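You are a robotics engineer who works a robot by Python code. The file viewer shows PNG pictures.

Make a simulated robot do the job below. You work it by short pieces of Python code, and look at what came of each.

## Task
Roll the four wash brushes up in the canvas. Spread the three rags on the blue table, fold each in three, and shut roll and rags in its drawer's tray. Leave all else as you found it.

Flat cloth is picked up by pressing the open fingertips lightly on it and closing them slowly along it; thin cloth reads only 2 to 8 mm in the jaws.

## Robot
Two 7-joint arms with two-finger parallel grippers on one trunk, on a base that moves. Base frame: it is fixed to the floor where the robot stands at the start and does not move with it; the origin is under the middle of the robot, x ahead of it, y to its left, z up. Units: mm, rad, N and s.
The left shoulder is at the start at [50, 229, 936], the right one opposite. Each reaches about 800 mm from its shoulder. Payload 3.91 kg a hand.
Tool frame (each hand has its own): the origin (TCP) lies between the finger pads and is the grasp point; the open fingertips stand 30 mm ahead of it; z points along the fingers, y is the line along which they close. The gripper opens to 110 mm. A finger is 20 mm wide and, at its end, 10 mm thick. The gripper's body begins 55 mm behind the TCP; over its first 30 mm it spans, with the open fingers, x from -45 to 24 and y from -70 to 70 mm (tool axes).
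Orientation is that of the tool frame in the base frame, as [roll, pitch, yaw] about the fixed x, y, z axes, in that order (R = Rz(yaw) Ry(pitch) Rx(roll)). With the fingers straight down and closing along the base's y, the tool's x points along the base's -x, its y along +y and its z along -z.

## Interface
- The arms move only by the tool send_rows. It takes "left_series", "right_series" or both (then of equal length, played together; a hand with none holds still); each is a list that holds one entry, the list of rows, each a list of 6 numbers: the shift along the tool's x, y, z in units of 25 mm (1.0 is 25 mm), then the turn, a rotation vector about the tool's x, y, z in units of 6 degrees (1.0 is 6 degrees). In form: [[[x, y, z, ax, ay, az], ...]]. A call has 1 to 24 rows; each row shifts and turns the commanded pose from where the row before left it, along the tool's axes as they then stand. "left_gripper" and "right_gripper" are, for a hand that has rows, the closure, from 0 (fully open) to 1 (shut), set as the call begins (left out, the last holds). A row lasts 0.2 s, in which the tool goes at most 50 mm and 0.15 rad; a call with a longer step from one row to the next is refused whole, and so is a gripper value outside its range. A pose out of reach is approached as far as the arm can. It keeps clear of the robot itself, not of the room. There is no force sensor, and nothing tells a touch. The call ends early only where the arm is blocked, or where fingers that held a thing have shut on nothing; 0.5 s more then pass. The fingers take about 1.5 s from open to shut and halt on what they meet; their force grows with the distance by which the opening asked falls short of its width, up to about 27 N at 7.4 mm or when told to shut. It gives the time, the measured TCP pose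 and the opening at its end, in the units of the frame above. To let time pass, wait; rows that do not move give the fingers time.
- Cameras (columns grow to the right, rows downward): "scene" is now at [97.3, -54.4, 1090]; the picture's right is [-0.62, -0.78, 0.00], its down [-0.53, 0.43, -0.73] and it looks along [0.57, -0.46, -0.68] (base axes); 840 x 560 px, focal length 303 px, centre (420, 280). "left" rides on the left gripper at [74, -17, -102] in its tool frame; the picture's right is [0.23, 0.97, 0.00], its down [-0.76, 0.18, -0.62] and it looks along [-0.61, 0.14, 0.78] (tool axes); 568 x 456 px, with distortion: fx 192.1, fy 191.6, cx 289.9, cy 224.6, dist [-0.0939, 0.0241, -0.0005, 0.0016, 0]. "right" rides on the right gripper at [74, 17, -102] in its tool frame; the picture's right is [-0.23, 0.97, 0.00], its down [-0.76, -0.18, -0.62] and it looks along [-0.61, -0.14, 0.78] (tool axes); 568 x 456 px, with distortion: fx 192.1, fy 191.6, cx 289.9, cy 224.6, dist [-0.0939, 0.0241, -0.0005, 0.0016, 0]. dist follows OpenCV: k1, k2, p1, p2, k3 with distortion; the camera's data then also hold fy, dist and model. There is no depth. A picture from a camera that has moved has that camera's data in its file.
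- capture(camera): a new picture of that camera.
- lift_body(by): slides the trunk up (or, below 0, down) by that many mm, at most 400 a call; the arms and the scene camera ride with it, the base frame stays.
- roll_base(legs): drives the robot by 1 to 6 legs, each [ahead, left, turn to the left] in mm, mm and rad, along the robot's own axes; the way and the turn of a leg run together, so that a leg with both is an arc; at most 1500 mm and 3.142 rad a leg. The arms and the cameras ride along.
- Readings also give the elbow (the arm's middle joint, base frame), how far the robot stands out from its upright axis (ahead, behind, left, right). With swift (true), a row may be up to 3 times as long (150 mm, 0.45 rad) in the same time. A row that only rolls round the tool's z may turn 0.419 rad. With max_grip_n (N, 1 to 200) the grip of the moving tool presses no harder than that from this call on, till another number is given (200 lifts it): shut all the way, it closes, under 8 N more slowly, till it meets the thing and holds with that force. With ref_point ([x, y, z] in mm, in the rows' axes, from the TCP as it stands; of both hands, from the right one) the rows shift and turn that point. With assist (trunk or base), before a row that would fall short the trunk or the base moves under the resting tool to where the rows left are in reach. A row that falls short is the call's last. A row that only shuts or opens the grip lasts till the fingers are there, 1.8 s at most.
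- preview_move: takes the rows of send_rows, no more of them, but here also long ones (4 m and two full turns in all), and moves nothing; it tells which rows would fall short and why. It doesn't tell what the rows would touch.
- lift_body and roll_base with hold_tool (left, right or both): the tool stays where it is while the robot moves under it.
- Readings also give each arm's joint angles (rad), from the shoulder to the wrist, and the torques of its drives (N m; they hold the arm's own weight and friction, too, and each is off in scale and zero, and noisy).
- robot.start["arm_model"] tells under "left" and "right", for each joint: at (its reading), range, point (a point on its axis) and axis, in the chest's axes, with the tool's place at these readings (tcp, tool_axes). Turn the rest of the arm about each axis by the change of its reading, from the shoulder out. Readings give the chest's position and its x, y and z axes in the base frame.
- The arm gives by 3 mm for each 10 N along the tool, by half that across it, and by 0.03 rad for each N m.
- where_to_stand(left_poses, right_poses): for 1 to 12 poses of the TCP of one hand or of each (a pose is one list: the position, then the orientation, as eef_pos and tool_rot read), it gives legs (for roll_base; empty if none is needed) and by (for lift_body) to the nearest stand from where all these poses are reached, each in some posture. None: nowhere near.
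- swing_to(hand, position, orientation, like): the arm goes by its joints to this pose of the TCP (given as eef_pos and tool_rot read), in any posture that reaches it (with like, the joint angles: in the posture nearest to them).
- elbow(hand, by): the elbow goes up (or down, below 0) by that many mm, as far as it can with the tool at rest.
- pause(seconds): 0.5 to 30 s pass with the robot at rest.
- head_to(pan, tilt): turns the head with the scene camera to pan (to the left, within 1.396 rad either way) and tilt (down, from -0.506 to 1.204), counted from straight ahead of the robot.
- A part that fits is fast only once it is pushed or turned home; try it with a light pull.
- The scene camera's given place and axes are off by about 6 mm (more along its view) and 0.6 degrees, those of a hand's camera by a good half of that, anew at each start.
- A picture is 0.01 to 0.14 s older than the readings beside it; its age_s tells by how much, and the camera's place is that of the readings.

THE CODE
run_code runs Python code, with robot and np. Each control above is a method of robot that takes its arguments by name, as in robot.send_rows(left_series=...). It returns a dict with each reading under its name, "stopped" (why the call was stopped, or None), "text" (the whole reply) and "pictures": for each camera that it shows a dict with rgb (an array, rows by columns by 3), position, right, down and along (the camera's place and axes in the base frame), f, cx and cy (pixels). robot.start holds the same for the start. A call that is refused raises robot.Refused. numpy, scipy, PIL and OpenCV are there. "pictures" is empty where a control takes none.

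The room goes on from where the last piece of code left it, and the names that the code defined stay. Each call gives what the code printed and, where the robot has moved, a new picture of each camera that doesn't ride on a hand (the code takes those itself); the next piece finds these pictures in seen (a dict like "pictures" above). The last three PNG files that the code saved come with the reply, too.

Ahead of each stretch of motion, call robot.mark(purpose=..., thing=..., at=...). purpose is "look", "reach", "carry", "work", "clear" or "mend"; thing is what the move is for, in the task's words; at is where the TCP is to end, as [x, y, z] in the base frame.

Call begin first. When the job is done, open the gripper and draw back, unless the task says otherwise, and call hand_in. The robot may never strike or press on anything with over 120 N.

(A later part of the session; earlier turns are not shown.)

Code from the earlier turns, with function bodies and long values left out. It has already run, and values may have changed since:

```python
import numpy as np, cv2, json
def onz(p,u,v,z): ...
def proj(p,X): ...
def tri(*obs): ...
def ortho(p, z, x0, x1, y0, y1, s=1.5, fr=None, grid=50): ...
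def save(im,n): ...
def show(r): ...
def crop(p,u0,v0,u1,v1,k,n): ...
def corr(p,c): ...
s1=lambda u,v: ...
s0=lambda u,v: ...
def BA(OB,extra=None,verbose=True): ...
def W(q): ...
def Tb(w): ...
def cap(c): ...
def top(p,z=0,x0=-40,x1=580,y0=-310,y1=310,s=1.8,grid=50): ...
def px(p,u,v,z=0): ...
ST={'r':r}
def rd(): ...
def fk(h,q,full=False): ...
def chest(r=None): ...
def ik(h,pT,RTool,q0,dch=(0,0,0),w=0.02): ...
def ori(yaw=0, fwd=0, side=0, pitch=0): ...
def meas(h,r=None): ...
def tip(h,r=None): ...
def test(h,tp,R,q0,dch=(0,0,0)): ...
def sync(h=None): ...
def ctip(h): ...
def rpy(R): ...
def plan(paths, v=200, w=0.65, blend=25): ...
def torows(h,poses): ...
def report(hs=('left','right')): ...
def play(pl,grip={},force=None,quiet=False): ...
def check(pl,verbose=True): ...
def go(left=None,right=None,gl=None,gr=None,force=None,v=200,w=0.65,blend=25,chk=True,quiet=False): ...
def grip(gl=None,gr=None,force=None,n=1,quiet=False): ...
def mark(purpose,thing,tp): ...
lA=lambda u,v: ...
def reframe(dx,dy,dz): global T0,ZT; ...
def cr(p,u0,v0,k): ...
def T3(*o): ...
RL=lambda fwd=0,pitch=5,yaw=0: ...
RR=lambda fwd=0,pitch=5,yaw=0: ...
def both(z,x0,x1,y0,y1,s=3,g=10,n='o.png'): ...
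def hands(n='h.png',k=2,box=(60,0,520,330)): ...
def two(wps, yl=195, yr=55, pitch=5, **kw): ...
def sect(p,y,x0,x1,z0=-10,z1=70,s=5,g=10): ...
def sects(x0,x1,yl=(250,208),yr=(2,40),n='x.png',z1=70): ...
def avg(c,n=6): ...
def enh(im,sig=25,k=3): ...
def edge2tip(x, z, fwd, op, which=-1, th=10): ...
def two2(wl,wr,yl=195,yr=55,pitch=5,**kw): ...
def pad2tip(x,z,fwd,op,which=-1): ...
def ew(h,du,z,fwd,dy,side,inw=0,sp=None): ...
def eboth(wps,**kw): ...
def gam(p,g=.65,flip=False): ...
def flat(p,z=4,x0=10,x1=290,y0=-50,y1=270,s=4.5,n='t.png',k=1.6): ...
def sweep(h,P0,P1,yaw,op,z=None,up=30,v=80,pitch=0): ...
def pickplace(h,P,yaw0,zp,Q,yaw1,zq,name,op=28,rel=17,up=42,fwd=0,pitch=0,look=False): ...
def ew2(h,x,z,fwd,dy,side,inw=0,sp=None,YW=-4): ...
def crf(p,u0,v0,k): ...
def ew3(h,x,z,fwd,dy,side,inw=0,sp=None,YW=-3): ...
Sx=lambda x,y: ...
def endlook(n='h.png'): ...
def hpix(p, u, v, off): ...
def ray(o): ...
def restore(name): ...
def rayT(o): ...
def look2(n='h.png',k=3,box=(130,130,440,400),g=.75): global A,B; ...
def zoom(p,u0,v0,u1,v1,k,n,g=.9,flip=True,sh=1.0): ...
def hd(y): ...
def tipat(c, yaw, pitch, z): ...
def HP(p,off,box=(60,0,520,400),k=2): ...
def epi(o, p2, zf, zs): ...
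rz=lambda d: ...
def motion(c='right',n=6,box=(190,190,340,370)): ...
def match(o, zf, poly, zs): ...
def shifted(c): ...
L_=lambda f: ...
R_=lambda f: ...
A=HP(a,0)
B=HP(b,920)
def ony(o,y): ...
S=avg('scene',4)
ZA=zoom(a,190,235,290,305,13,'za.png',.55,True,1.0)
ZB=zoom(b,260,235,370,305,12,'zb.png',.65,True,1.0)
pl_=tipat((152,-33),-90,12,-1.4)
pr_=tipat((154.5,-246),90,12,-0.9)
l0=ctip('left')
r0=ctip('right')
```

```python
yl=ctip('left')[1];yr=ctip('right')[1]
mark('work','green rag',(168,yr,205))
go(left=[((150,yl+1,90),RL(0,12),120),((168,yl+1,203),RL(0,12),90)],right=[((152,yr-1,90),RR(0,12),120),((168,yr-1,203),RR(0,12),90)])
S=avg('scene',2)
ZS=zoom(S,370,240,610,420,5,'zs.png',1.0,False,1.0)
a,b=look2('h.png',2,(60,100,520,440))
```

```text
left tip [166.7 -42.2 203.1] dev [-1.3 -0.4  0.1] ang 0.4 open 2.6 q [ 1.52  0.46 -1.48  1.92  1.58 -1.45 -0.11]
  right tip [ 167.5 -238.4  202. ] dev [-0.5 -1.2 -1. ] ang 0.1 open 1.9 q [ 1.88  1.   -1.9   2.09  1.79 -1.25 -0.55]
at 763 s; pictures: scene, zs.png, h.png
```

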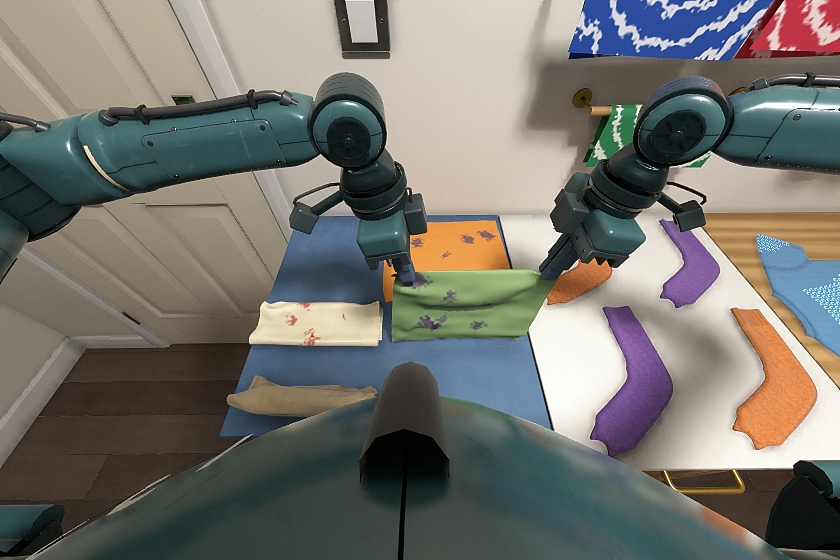

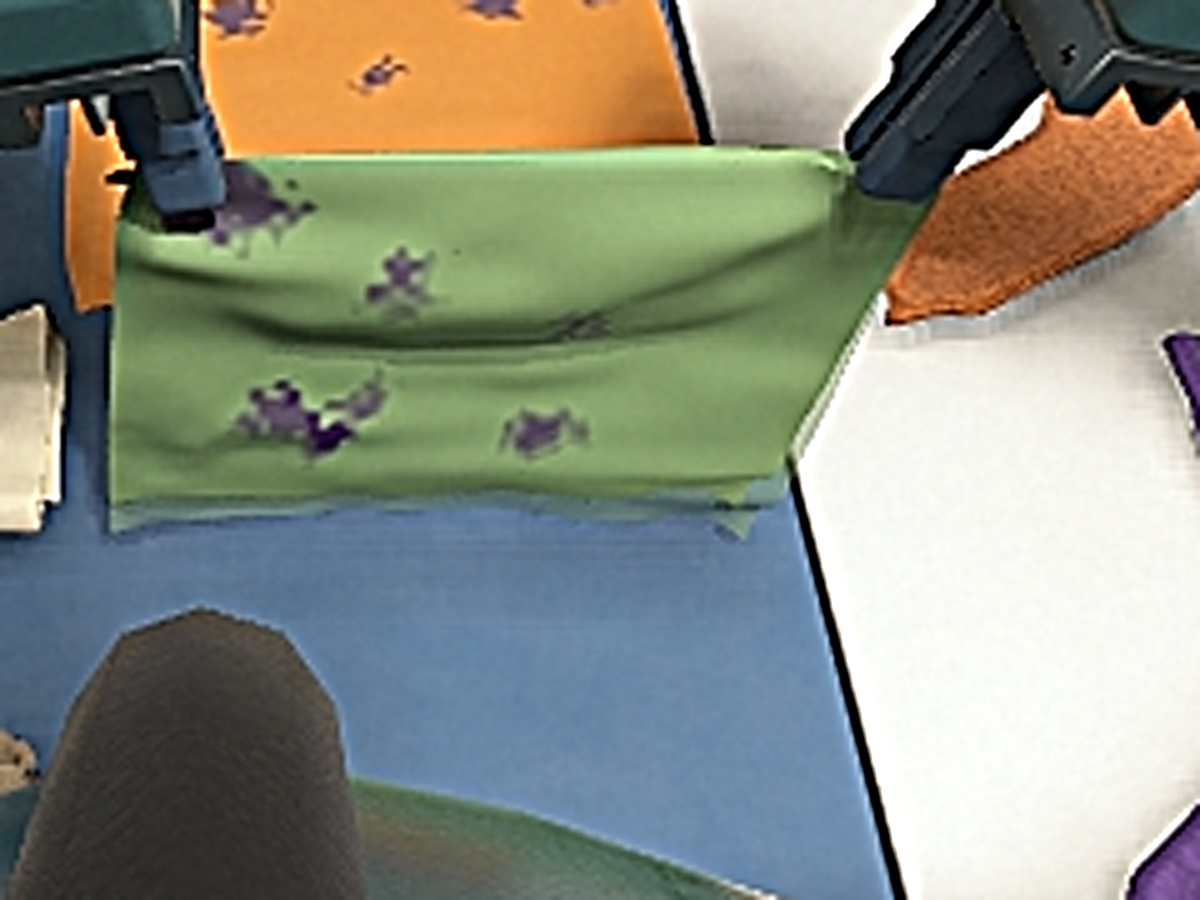

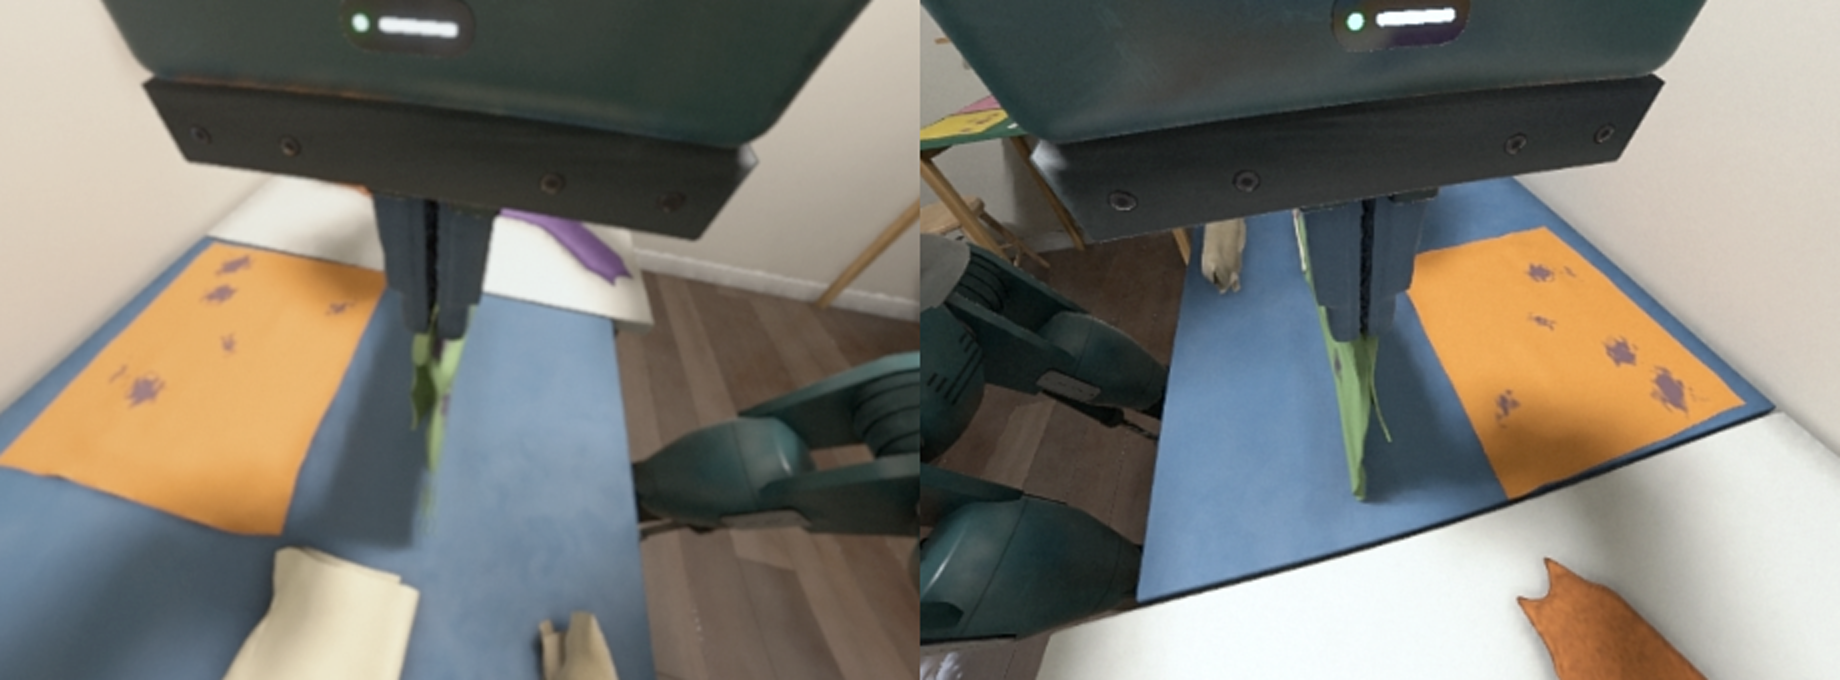

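```python
yl=ctip('left')[1];yr=ctip('right')[1]+1
path=[((140,184),0,110),((75,138),0,120),((12,102),-8,90),((34,97),-25,70)]
mark('work','green rag',(34,yr,97))
go(left=[((x,yl,z),RL(f,12,0),v) for (x,z),f,v in path],right=[((x,yr,z+1),RR(f,12,0),v) for (x,z),f,v in path],blend=10)
S=avg('scene',3)
flat(S,3,20,340,-330,80,2.5,'t.png',1.2)
a,b=look2('h.png',3,(130,170,430,370))
```

```text
left tip [ 32.8 -41.8  97.1] dev [-1.2 -0.   0.1] ang 0.3 open 2.6 q [ 1.24  0.48 -1.62  2.    1.68 -1.33 -0.05]
  right tip [  33.9 -236.2   96.2] dev [-0.1  0.  -1.8] ang 0.1 open 1.9 q [ 1.62  1.   -2.06  2.17  1.85 -1.19 -0.52]
at 766 s; pictures: scene, t.png, h.png
```

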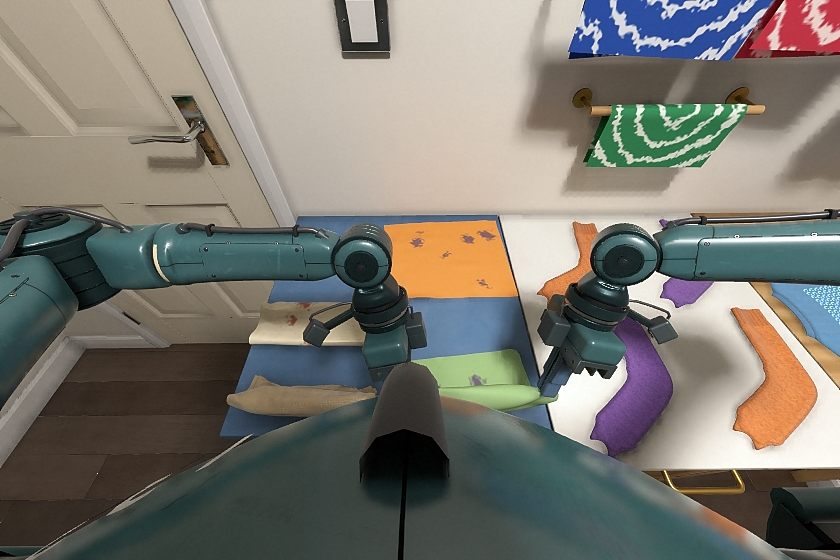

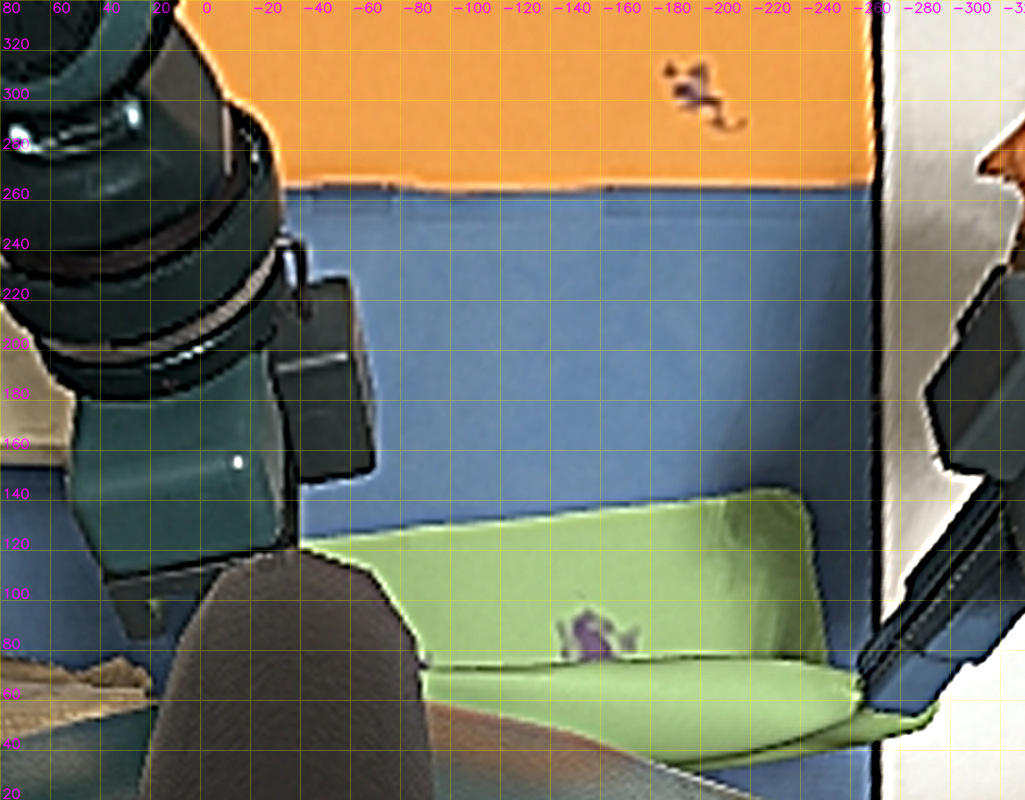

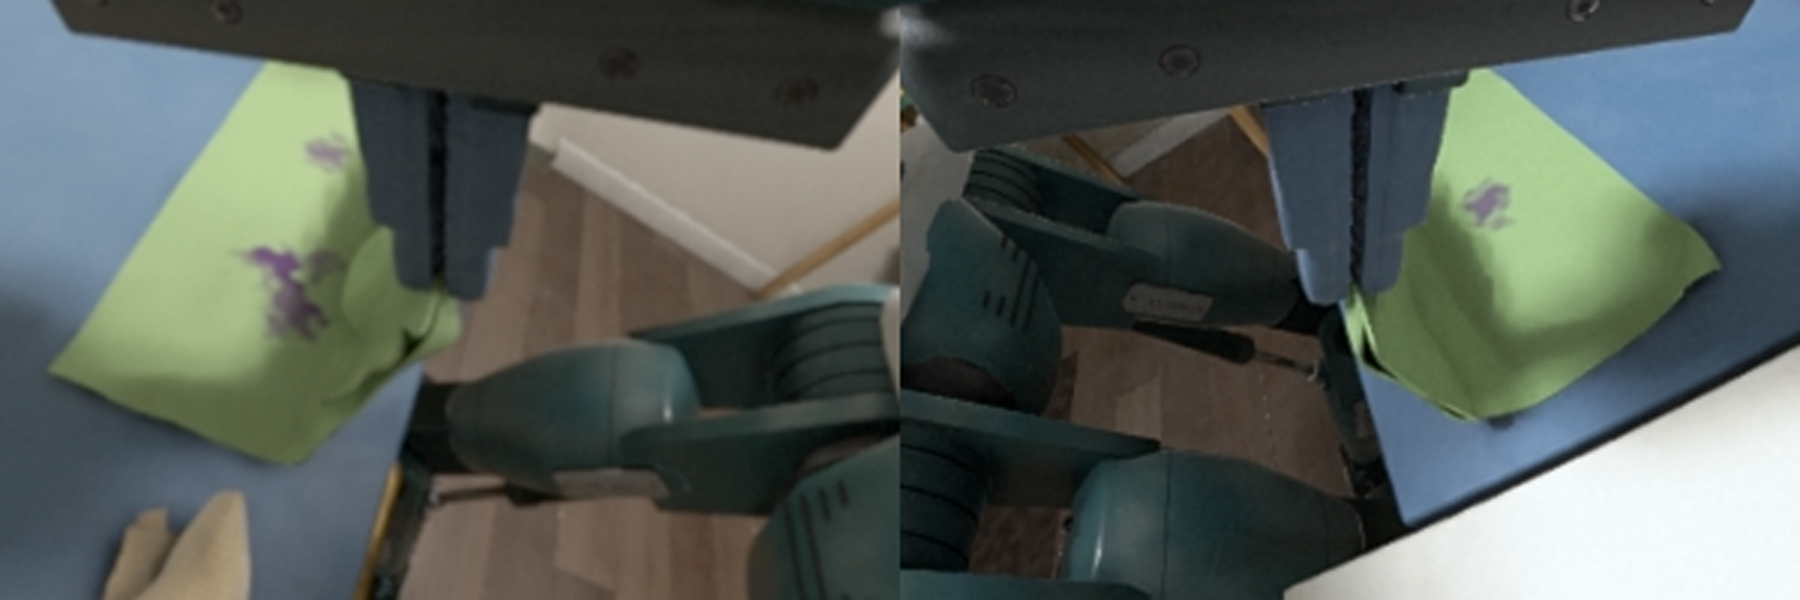

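```python
print('L',px(*A(50,372),2).round(1),px(*A(295,462),2).round(1),px(*A(265,65),2).round(1),'roll tip',px(*A(230,493),12).round(1))
print('R',px(*B(1722,267),3).round(1),px(*B(1500,415),3).round(1),px(*B(1490,72),2).round(1))
a=avg('left',8);b=avg('right',8)
ZA=zoom(a,135,225,300,340,8,'za.png',.8,True,1)
ZB=zoom(b,265,225,415,330,8,'zb.png',.9,True,1)
```

```text
L [121.  -4.   2.] [ 36.2 -12.    2. ] [ 139.  -194.8    2. ] roll tip [52.6  8.3 12. ]
R [ 140.6 -238.9    3. ] [  46.5 -250.4    3. ] [123.9 -74.3   2. ]
at 766 s; pictures: za.png, zb.png
```

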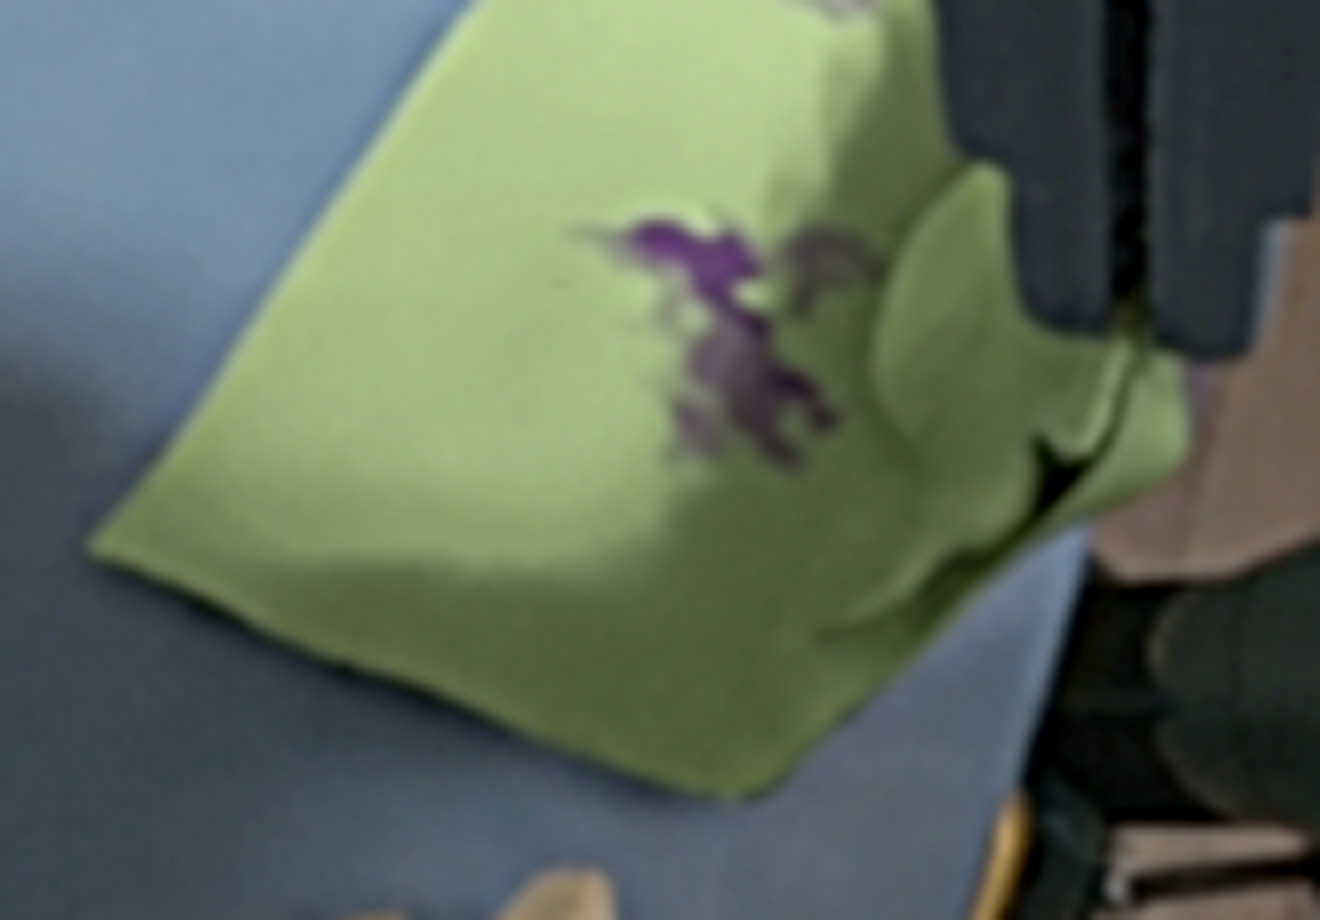

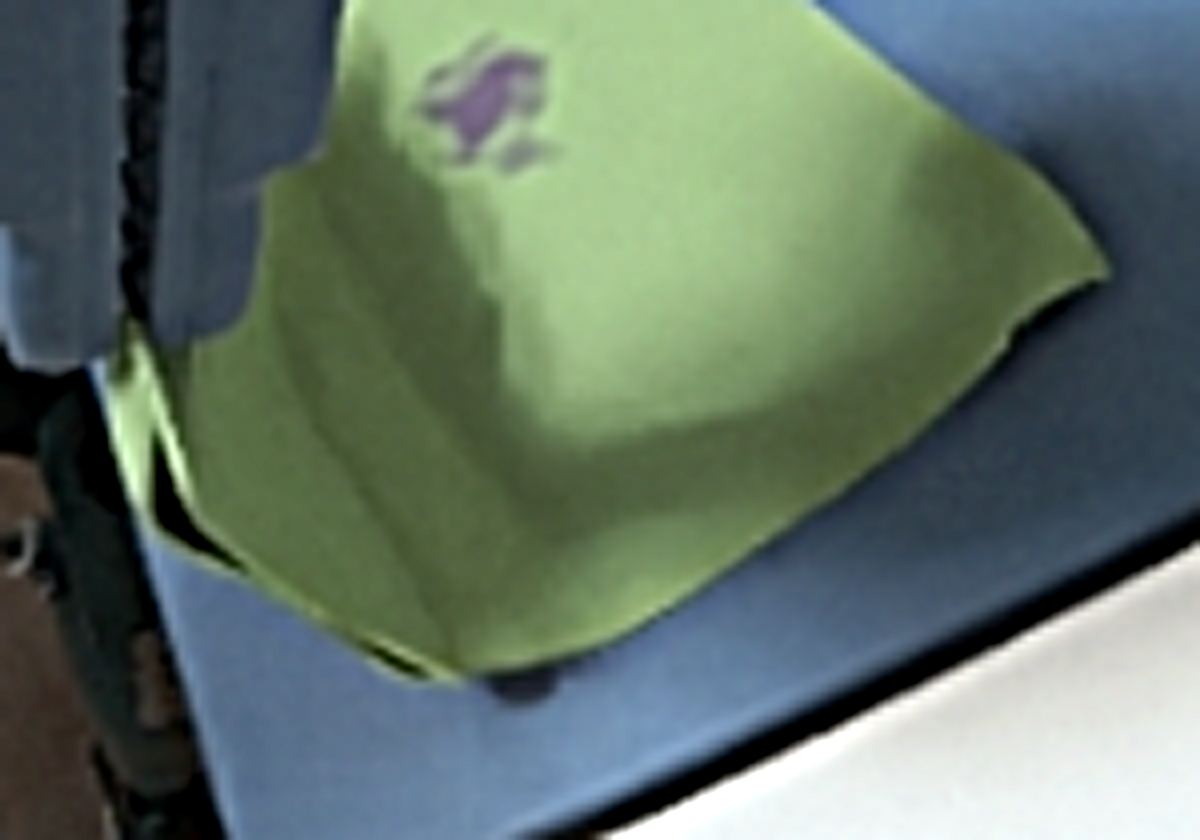

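```python
PL=[((34,-38,85),-28),((67,-35,73),-33),((95,-31,47),-36),((111,-29,18),-38)]
PR=[((47,-232.5,89),-28),((84,-229,77),-33),((114,-225,50),-36),((131,-223,19),-38)]
mark('work','green rag',PR[-1][0])
go(left=[(p,RL(f,12,4),70) for p,f in PL],right=[(p,RR(f,12,4),70) for p,f in PR],blend=12)
S=avg('scene',3)
flat(S,3,20,340,-330,80,2.5,'t.png',1.2)
a,b=look2('h.png',3,(150,200,450,400))
```

```text
left tip [109.7 -29.5  18.3] dev [-1.3 -0.5  0.3] ang 0.2 open 2.6 q [ 1.12  0.35 -1.62  1.4   1.85 -1.44 -0.46]
  right tip [ 130.4 -222.8   17.3] dev [-0.6  0.2 -1.7] ang 0.3 open 1.9 q [ 1.36  0.62 -1.99  1.4   2.13 -1.38 -0.98]
at 768 s; pictures: scene, t.png, h.png
```

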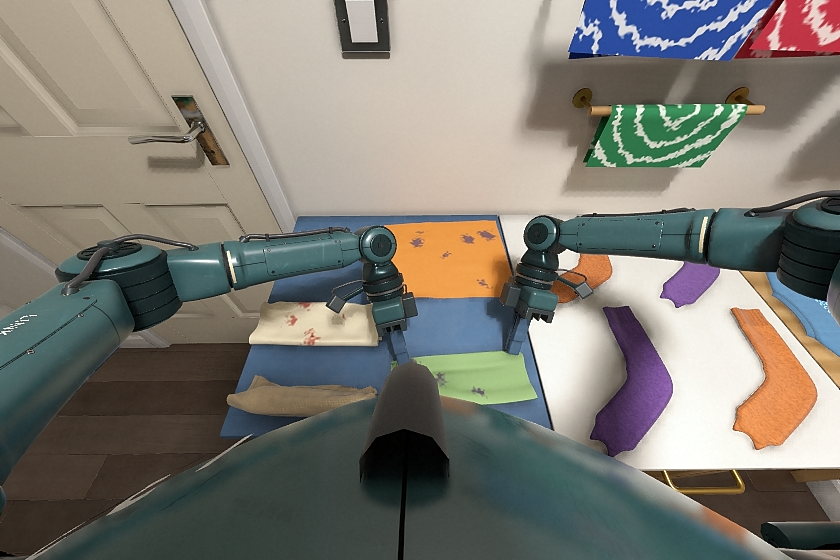

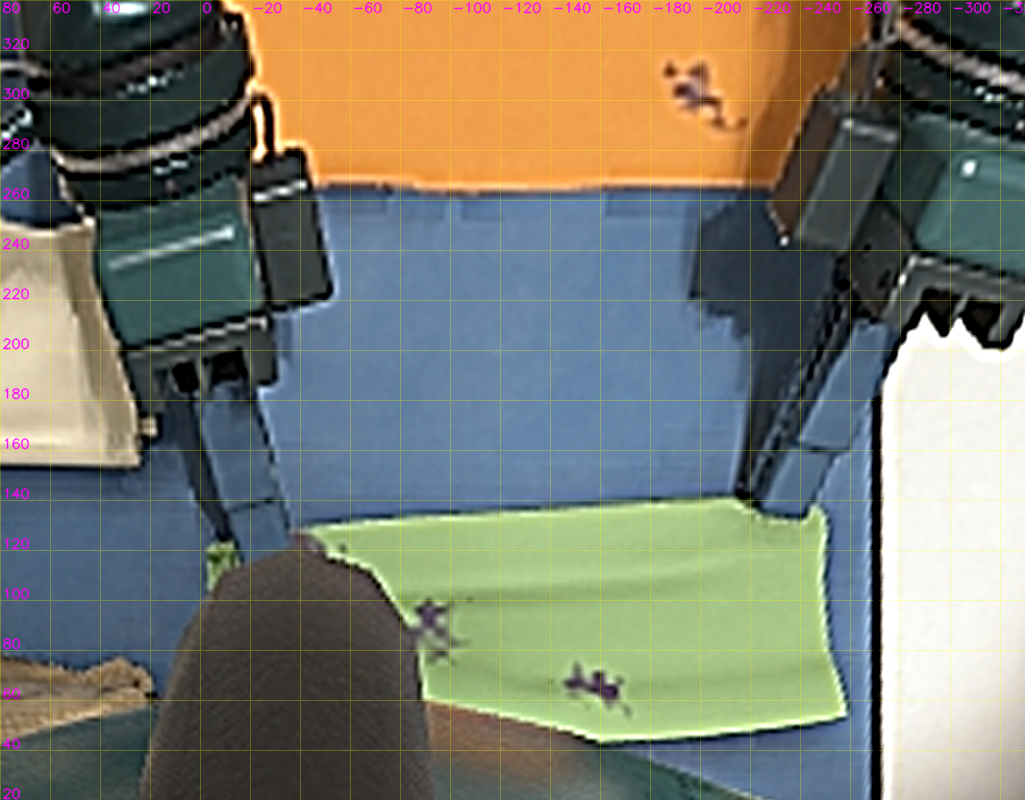

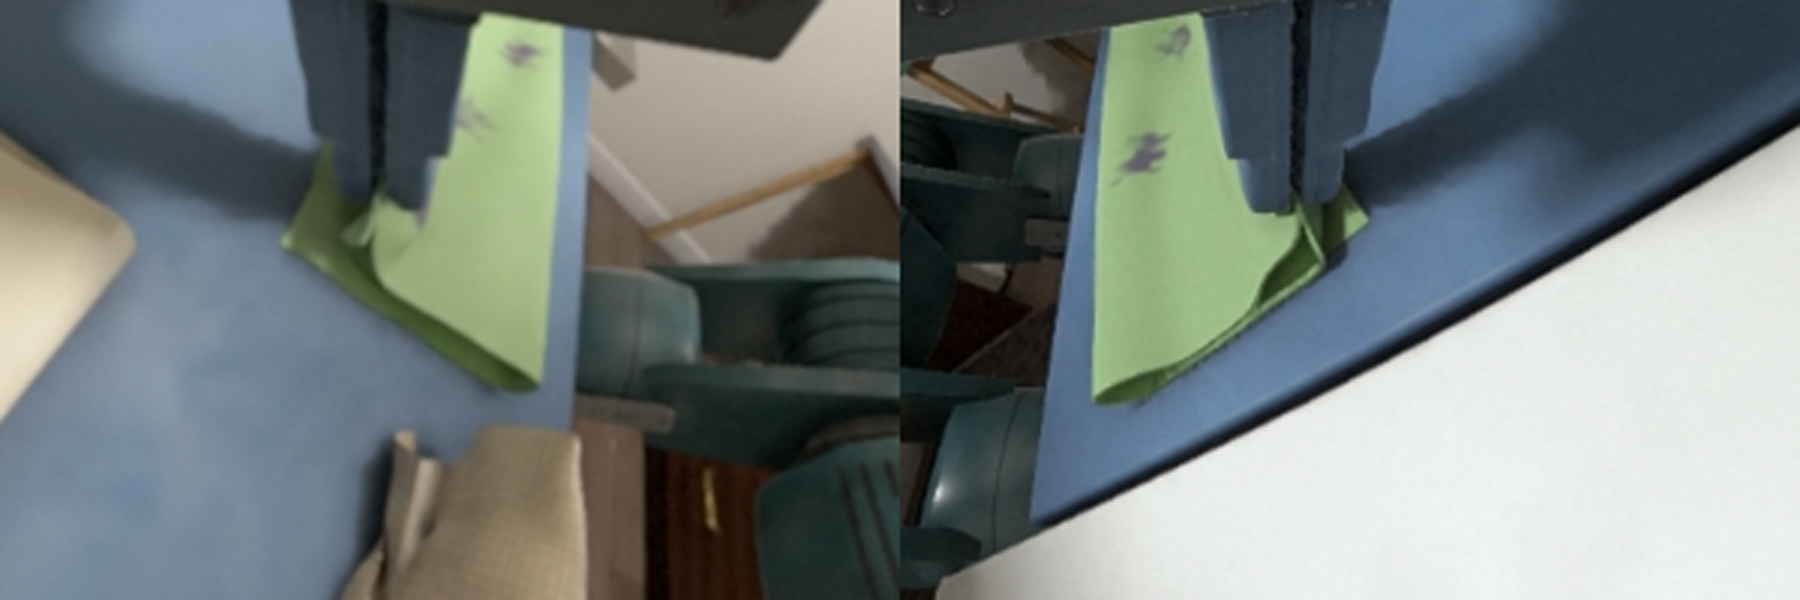

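```python
l0=ctip('left');r0=ctip('right')
mark('clear','green rag',r0+[50,0,70])
go(left=[(l0+[3,0,3],None,10)],right=[(r0+[3,0,3],None,10)],gl=24,gr=24,quiet=True)
go(left=[(l0+[26,2,24],RL(-28,12,4),80),((200,-70,80),ori(-60,pitch=14))],right=[(r0+[26,2,24],RR(-28,12,4),80),((250,-230,90),ori(110,pitch=0))],gl=33,gr=33)
S=avg('scene',3)
flat(S,3,-20,545,-290,310,2.0,'t.png',1.2)
a,b=look2('h.png',2,(60,100,520,440))
ql=np.array(ST['r']['left_joint angles']);qr=np.array(ST['r']['right_joint angles'])
D=(0,55,0)
q=test('right',tipat((478,-60),3,33,0),ori(183,pitch=-33),qr,D)
q=test('right',(440,-130,210),ori(165,pitch=-33),q,D)
q=test('right',(365,-205,210),ori(135,pitch=-28),q,D)
q=test('right',(295,-232,210),ori(90,pitch=-22),q,D)
q=test('right',(140,-232,102),ori(90,pitch=-22,fwd=-8),q,D)
q=test('right',(245,-232,18),ori(90,pitch=-22,fwd=-35),q,D)
q=test('left',tipat((279,-70),3,18,0),ori(3,pitch=18),ql,D)
q=test('left',(225,-60,210),ori(-45,pitch=18),q,D)
q=test('left',(295,-33,210),ori(-90,pitch=18),q,D)
q=test('left',(140,-33,102),ori(-90,pitch=18,fwd=-8),q,D)
q=test('left',(245,-33,18),ori(-90,pitch=18,fwd=-35),q,D)
```

```text
left tip [199.6 -70.9  80.5] dev [-0.4 -0.9  0.5] ang 0.1 open 32.6 q [ 1.35  0.36 -1.68  1.78  1.22 -1.21  0.43]
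  right tip [ 250.2 -230.4   89.1] dev [ 0.2 -0.4 -0.9] ang 0.2 open 32.9 q [ 1.68  0.64 -2.04  1.68  1.62 -1.16 -0.92]
right [486.38 -59.56   5.45] q [ 1.29 -0.09 -2.08  0.43  1.49 -0.63 -2.41] err 0.0 0.0 elbow [ 119. -181.  315.]
right (440, -130, 210) q [ 1.87  0.28 -2.13  1.27  1.41 -1.03 -1.79] err 0.0 0.0 elbow [ 118. -297.  487.]
right (365, -205, 210) q [ 1.97  0.41 -2.19  1.49  1.49 -1.27 -1.31] err 0.0 0.0 elbow [  98. -335.  511.]
right (295, -232, 210) q [ 2.    0.44 -2.22  1.49  1.77 -1.48 -0.68] err 0.0 0.0 elbow [  91. -345.  517.]
right (140, -232, 102) q [ 1.9   0.56 -2.33  1.99  1.64 -1.34 -0.3 ] err 0.0 0.0 elbow [  86. -377.  482.]
right (245, -232, 18) q [ 1.38  0.15 -2.19  0.71  1.89 -1.72 -1.18] err 0.0 0.0 elbow [ 127. -257.  338.]
left [288.5  -69.5    3.09] q [ 1.17 -0.05 -1.67  1.14  0.91 -1.27  1.39] err 0.0 0.0 elbow [111. 197. 286.]
left (225, -60, 210) q [ 1.47  0.23 -1.43  1.73  1.29 -1.46  0.7 ] err 0.0 0.0 elbow [133. 283. 381.]
left (295, -33, 210) q [ 1.42  0.23 -1.31  1.31  1.52 -1.48 -0.51] err 0.0 0.0 elbow [132. 283. 369.]
left (140, -33, 102) q [ 1.17  0.38 -1.44  1.82  1.39 -1.35 -0.16] err 0.0 0.0 elbow [102. 328. 295.]
left (245, -33, 18) q [ 1.17 -0.26 -1.29  0.13  1.66 -1.66 -1.12] err 0.8 0.2 elbow [100. 133. 297.]
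at 771 s; pictures: scene, t.png, h.png
```

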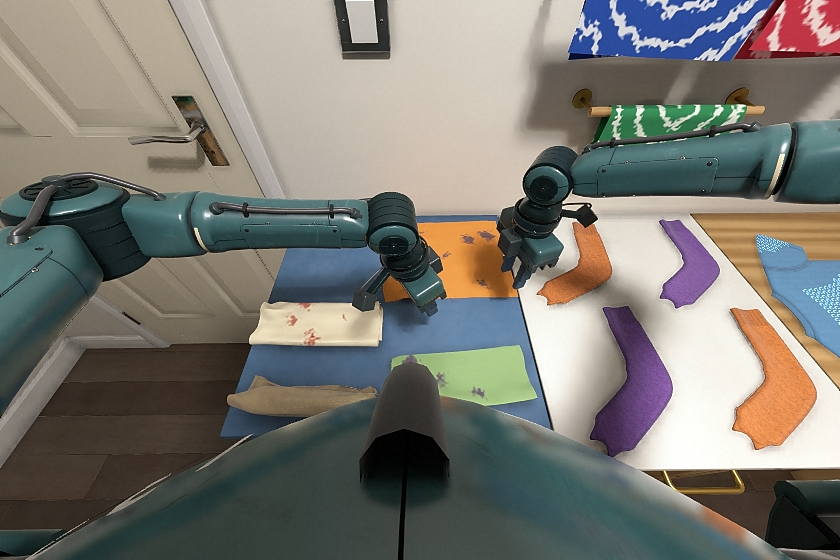

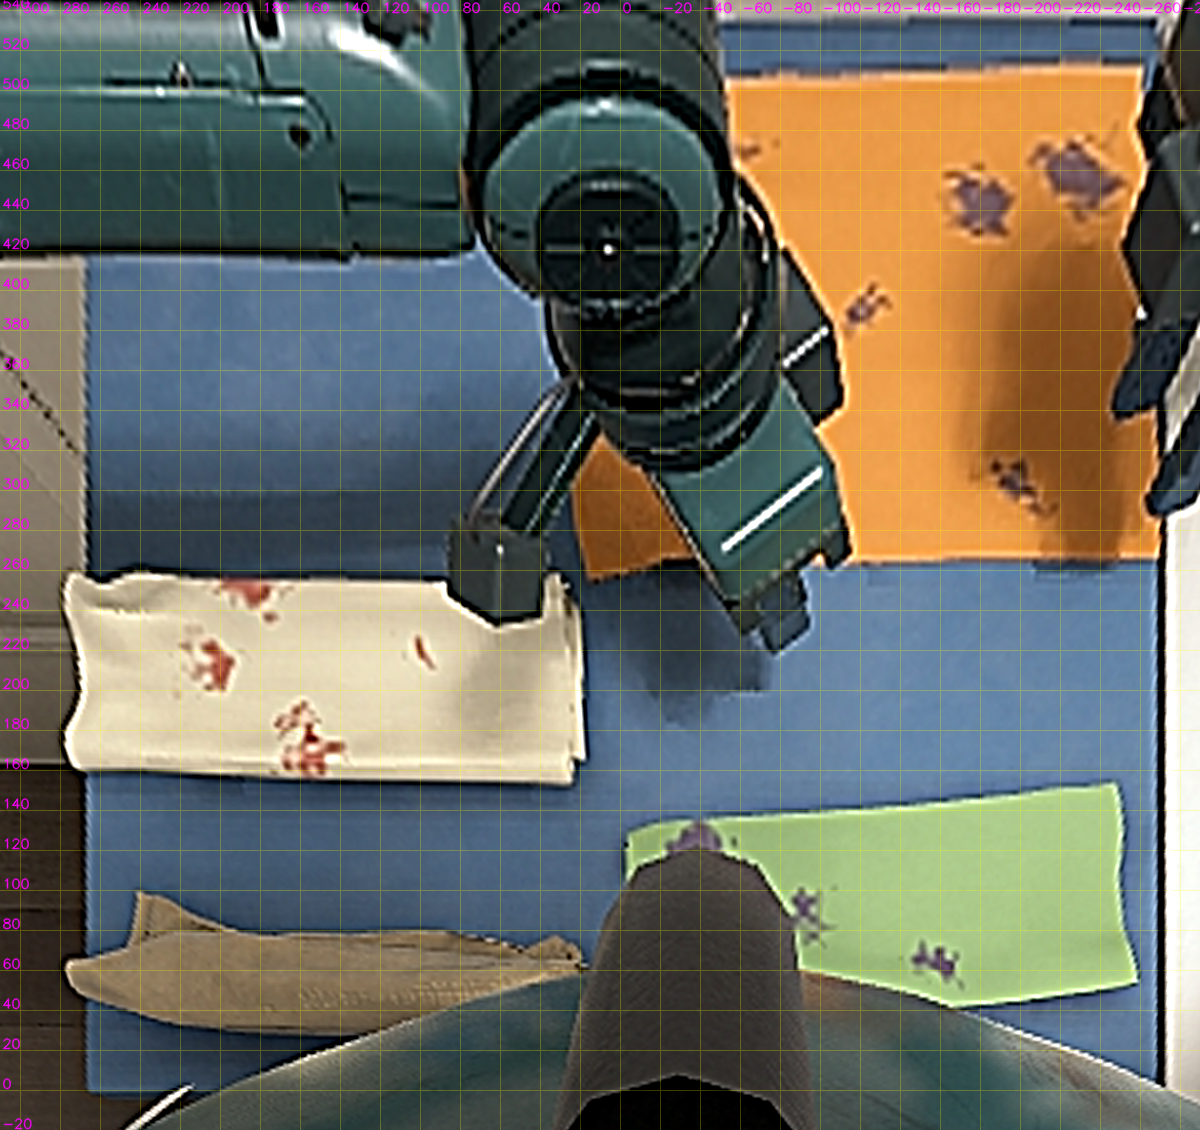

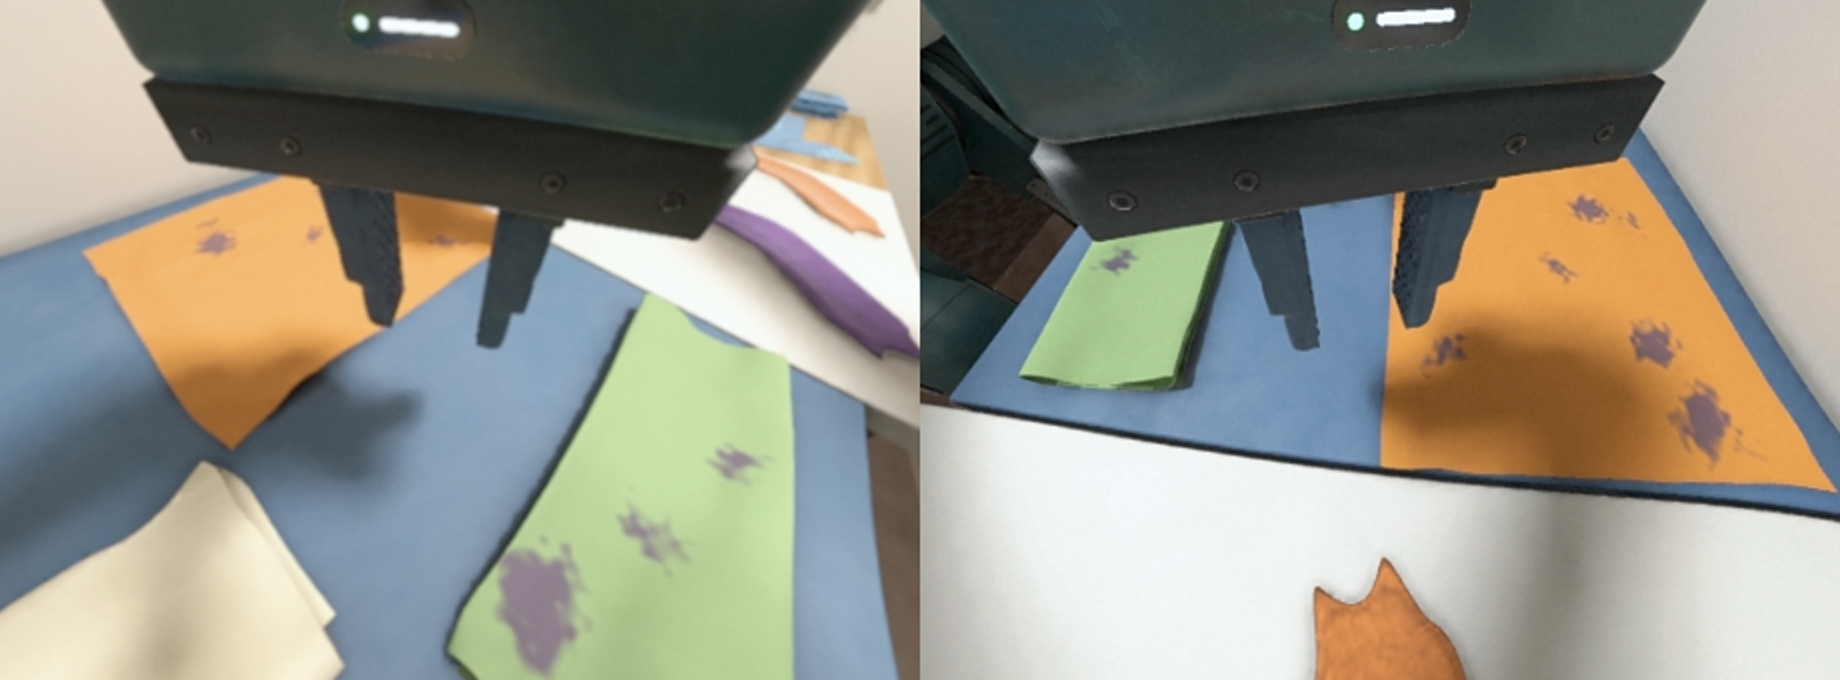

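```python
mark('reach','orange rag',(486,-60,5))
r=robot.roll_base(legs=[[0,55,0]]);ST['r']=r;sync();print(r['stopped'],Tb(chest()[0]),r['robot x, y, heading'])
def segd(a,b,c,d,n=25):
    t=np.linspace(0,1,n)[:,None];P=a+(b-a)*t;Q=c+(d-c)*t
    return np.linalg.norm(P[:,None]-Q[None],axis=2).min()
def armclear(pl):
    c,A_=chest();qs={h:np.array(ST['r'][h+'_joint angles']) for h in pl};out=[]
    for i in range(len(pl['left'])):
        P={}
        for h in pl:
            p,R=pl[h][i];qs[h],e,a=ik(h,p,R,qs[h])
            el=Tb(c+A_@fk(h,qs[h],True)[2][3]);wr=p-R[:,2]*190;P[h]=(el,wr,p-R[:,2]*55,p+R@np.array([80,0,-105.]))
        L,R_=P['left'],P['right']
        out.append((segd(L[0],L[1],R_[0],R_[1]),segd(L[1],L[2],R_[0],R_[1]),segd(L[1],L[2],R_[1],R_[2]),segd(L[3],L[3],R_[1],R_[2]),segd(R_[3],R_[3],L[1],L[2])))
    return np.array(out).round()
pl_=tipat((279,-70.5),3,42,-1.6);pr_=tipat((478,-60.5),3,34,0)
RLo=ori(3,pitch=42);RRo=ori(183,pitch=-34)
paths=dict(left=[(pl_+[-25,10,55],ori(-10,pitch=40)),(pl_+[0,0,16],RLo,80)],right=[(pr_+[-35,-35,60],ori(170,pitch=-30)),(pr_+[0,0,16],RRo,80)])
pl=plan(paths);check(pl);print(armclear(pl).T)
```

```text
None [-222.67    4.84  408.4 ] [262.9, -263.0, -0.324]
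check left rows 13 worst 0.0 qend [ 1.03  0.   -1.67  1.39  0.3  -1.41  1.65] q4min 1.39
check right rows 13 worst 0.0 qend [ 1.34 -0.03 -2.06  0.57  1.38 -0.65 -2.29] q4min 0.57
[[211. 204. 199. 197. 198. 199. 199. 198. 194. 182. 170. 158. 142.]
 [206. 198. 191. 187. 185. 184. 185. 187. 185. 177. 169. 158. 142.]
 [180. 174. 170. 168. 169. 171. 175. 181. 184. 182. 180. 179. 178.]
 [268. 262. 258. 257. 257. 259. 263. 269. 272. 270. 267. 266. 265.]
 [265. 257. 252. 249. 249. 251. 255. 262. 268. 266. 265. 265. 265.]]
at 773 s; pictures: scene
```

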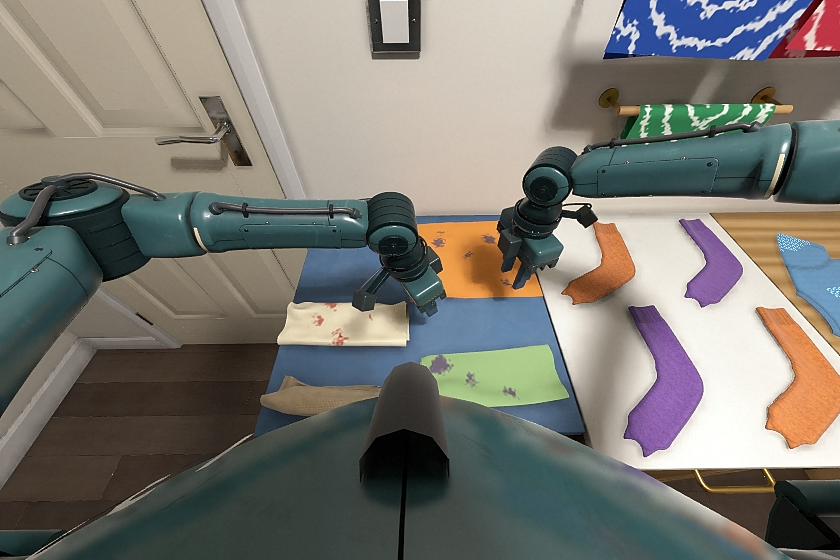

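```python
go(**paths)
S=avg('scene',2)
a,b=look2('h.png',2,(60,100,520,440))
print(Tb(np.array(ST['r']['right_elbow'])),Tb(np.array(ST['r']['left_elbow'])))
```

```text
left tip [286.6 -69.9  21. ] dev [ 0.1  0.2 -0.1] ang 0.3 open 32.6 q [ 1.03  0.   -1.67  1.39  0.31 -1.41  1.65]
  right tip [486.1 -59.6  21.8] dev [-0.2  0.4  0.2] ang 0.3 open 32.9 q [ 1.33 -0.02 -2.01  0.57  1.34 -0.66 -2.3 ]
[ 124.49 -201.64  327.1 ] [ 93.54 213.18 246.8 ]
at 776 s; pictures: scene, h.png
```

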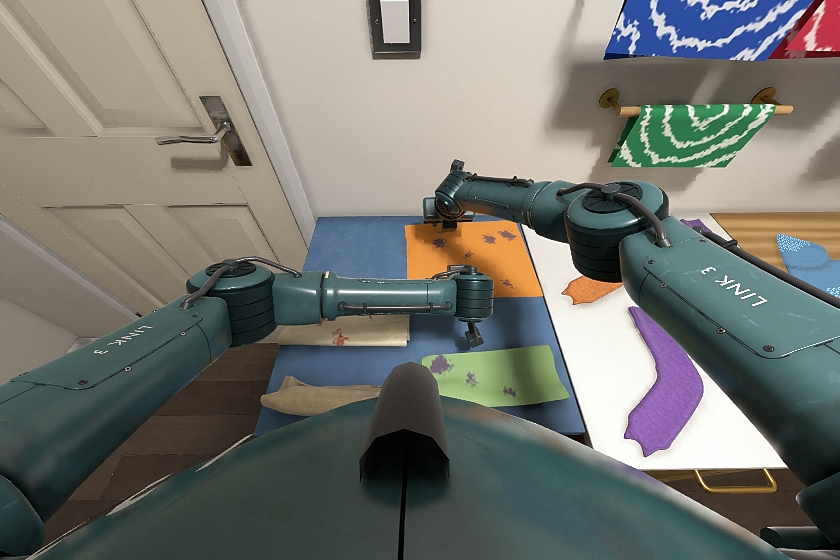

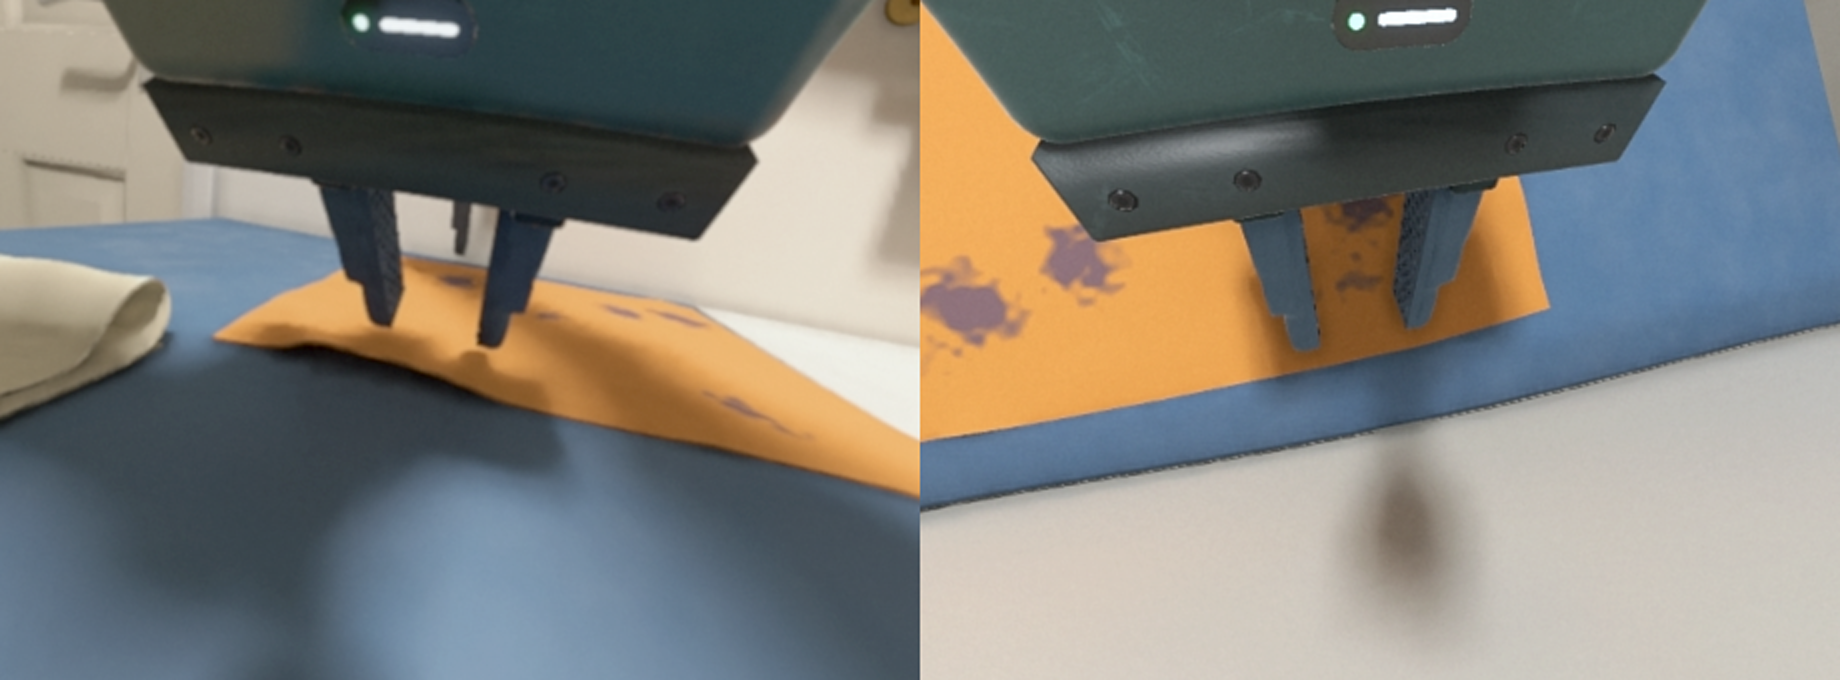

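```python
print('L',px(*A(214,338),2).round(1),px(*A(490,400),2).round(1),px(*A(900,490),2).round(1))
print('R',px(*B(1549,308),2).round(1),px(*B(1370,357),2).round(1),px(*B(930,440),2).round(1))
pl_=tipat((279,-70.5),3,42,-1.6);pr_=tipat((479,-60.5),3,34,0)
go(left=[(pl_,None,40)],right=[(pr_,None,40)])
```

```text
L [254.3  10.8   2. ] [262.2 -96.9   2. ] [ 265.4 -229.1    2. ]
R [499.1  41.9   2. ] [508.  -51.1   2. ] [ 516.1 -238.1    2. ]
  left tip [286.9 -69.2   9.6] dev [0.5 0.9 4.5] ang 0.4 open 32.6 q [ 1.02 -0.01 -1.7   1.36  0.3  -1.38  1.68]
  right tip [486.8 -59.5   7.6] dev [-0.5  0.6  2. ] ang 0.1 open 32.9 q [ 1.28 -0.06 -1.99  0.47  1.35 -0.64 -2.37]
at 777 s; pictures: scene
```

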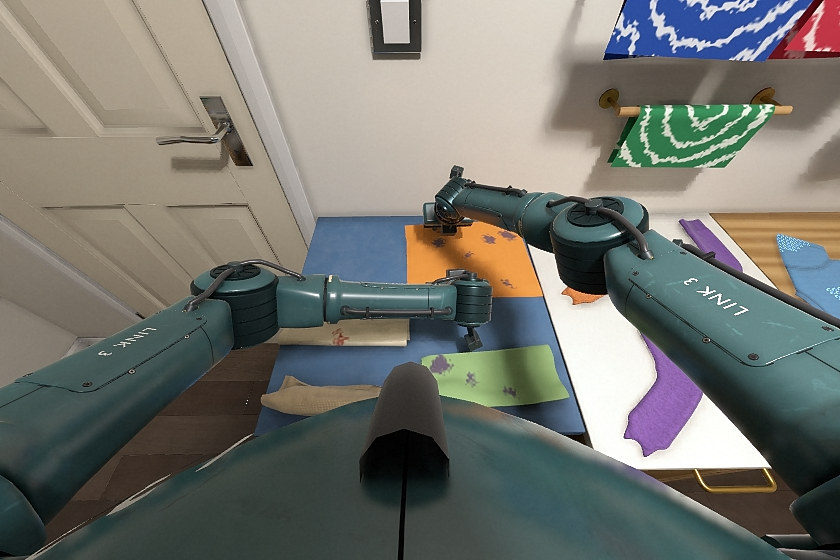

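```python
pl2=tipat((278,-75.5),5,42,-0.8);pr2=tipat((479,-54.5),5,34,-0.6)
RLo=ori(5,pitch=42);RRo=ori(185,pitch=-34)
go(left=[(pl_+[0,0,9],None,60),(pl2+[0,0,8],RLo,40),(pl2,None,40)],right=[(pr_+[0,0,7],None,60),(pr2+[0,0,7],RRo,40),(pr2,None,40)],blend=2)
grip(0,0,20)
a,b=look2('h.png',2,(60,100,520,440))
```

```text
left tip [285.7 -74.2   9.7] dev [0.3 0.6 3.8] ang 0.3 open 32.6 q [ 1.01 -0.04 -1.68  1.32  0.29 -1.41  1.69]
  right tip [487.2 -53.8   7.5] dev [-0.  -0.   2.5] ang 0.2 open 32.9 q [ 1.27 -0.07 -1.97  0.44  1.37 -0.64 -2.43]
  left tip [286.6 -74.    9.9] dev [1.2 0.8 4. ] ang 0.6 open 2.2 q [ 1.01 -0.04 -1.68  1.32  0.28 -1.41  1.69]
  right tip [486.5 -53.    7.4] dev [-0.8  0.8  2.4] ang 0.3 open 2.2 q [ 1.27 -0.07 -1.97  0.46  1.36 -0.63 -2.41]
at 780 s; pictures: scene, h.png
```

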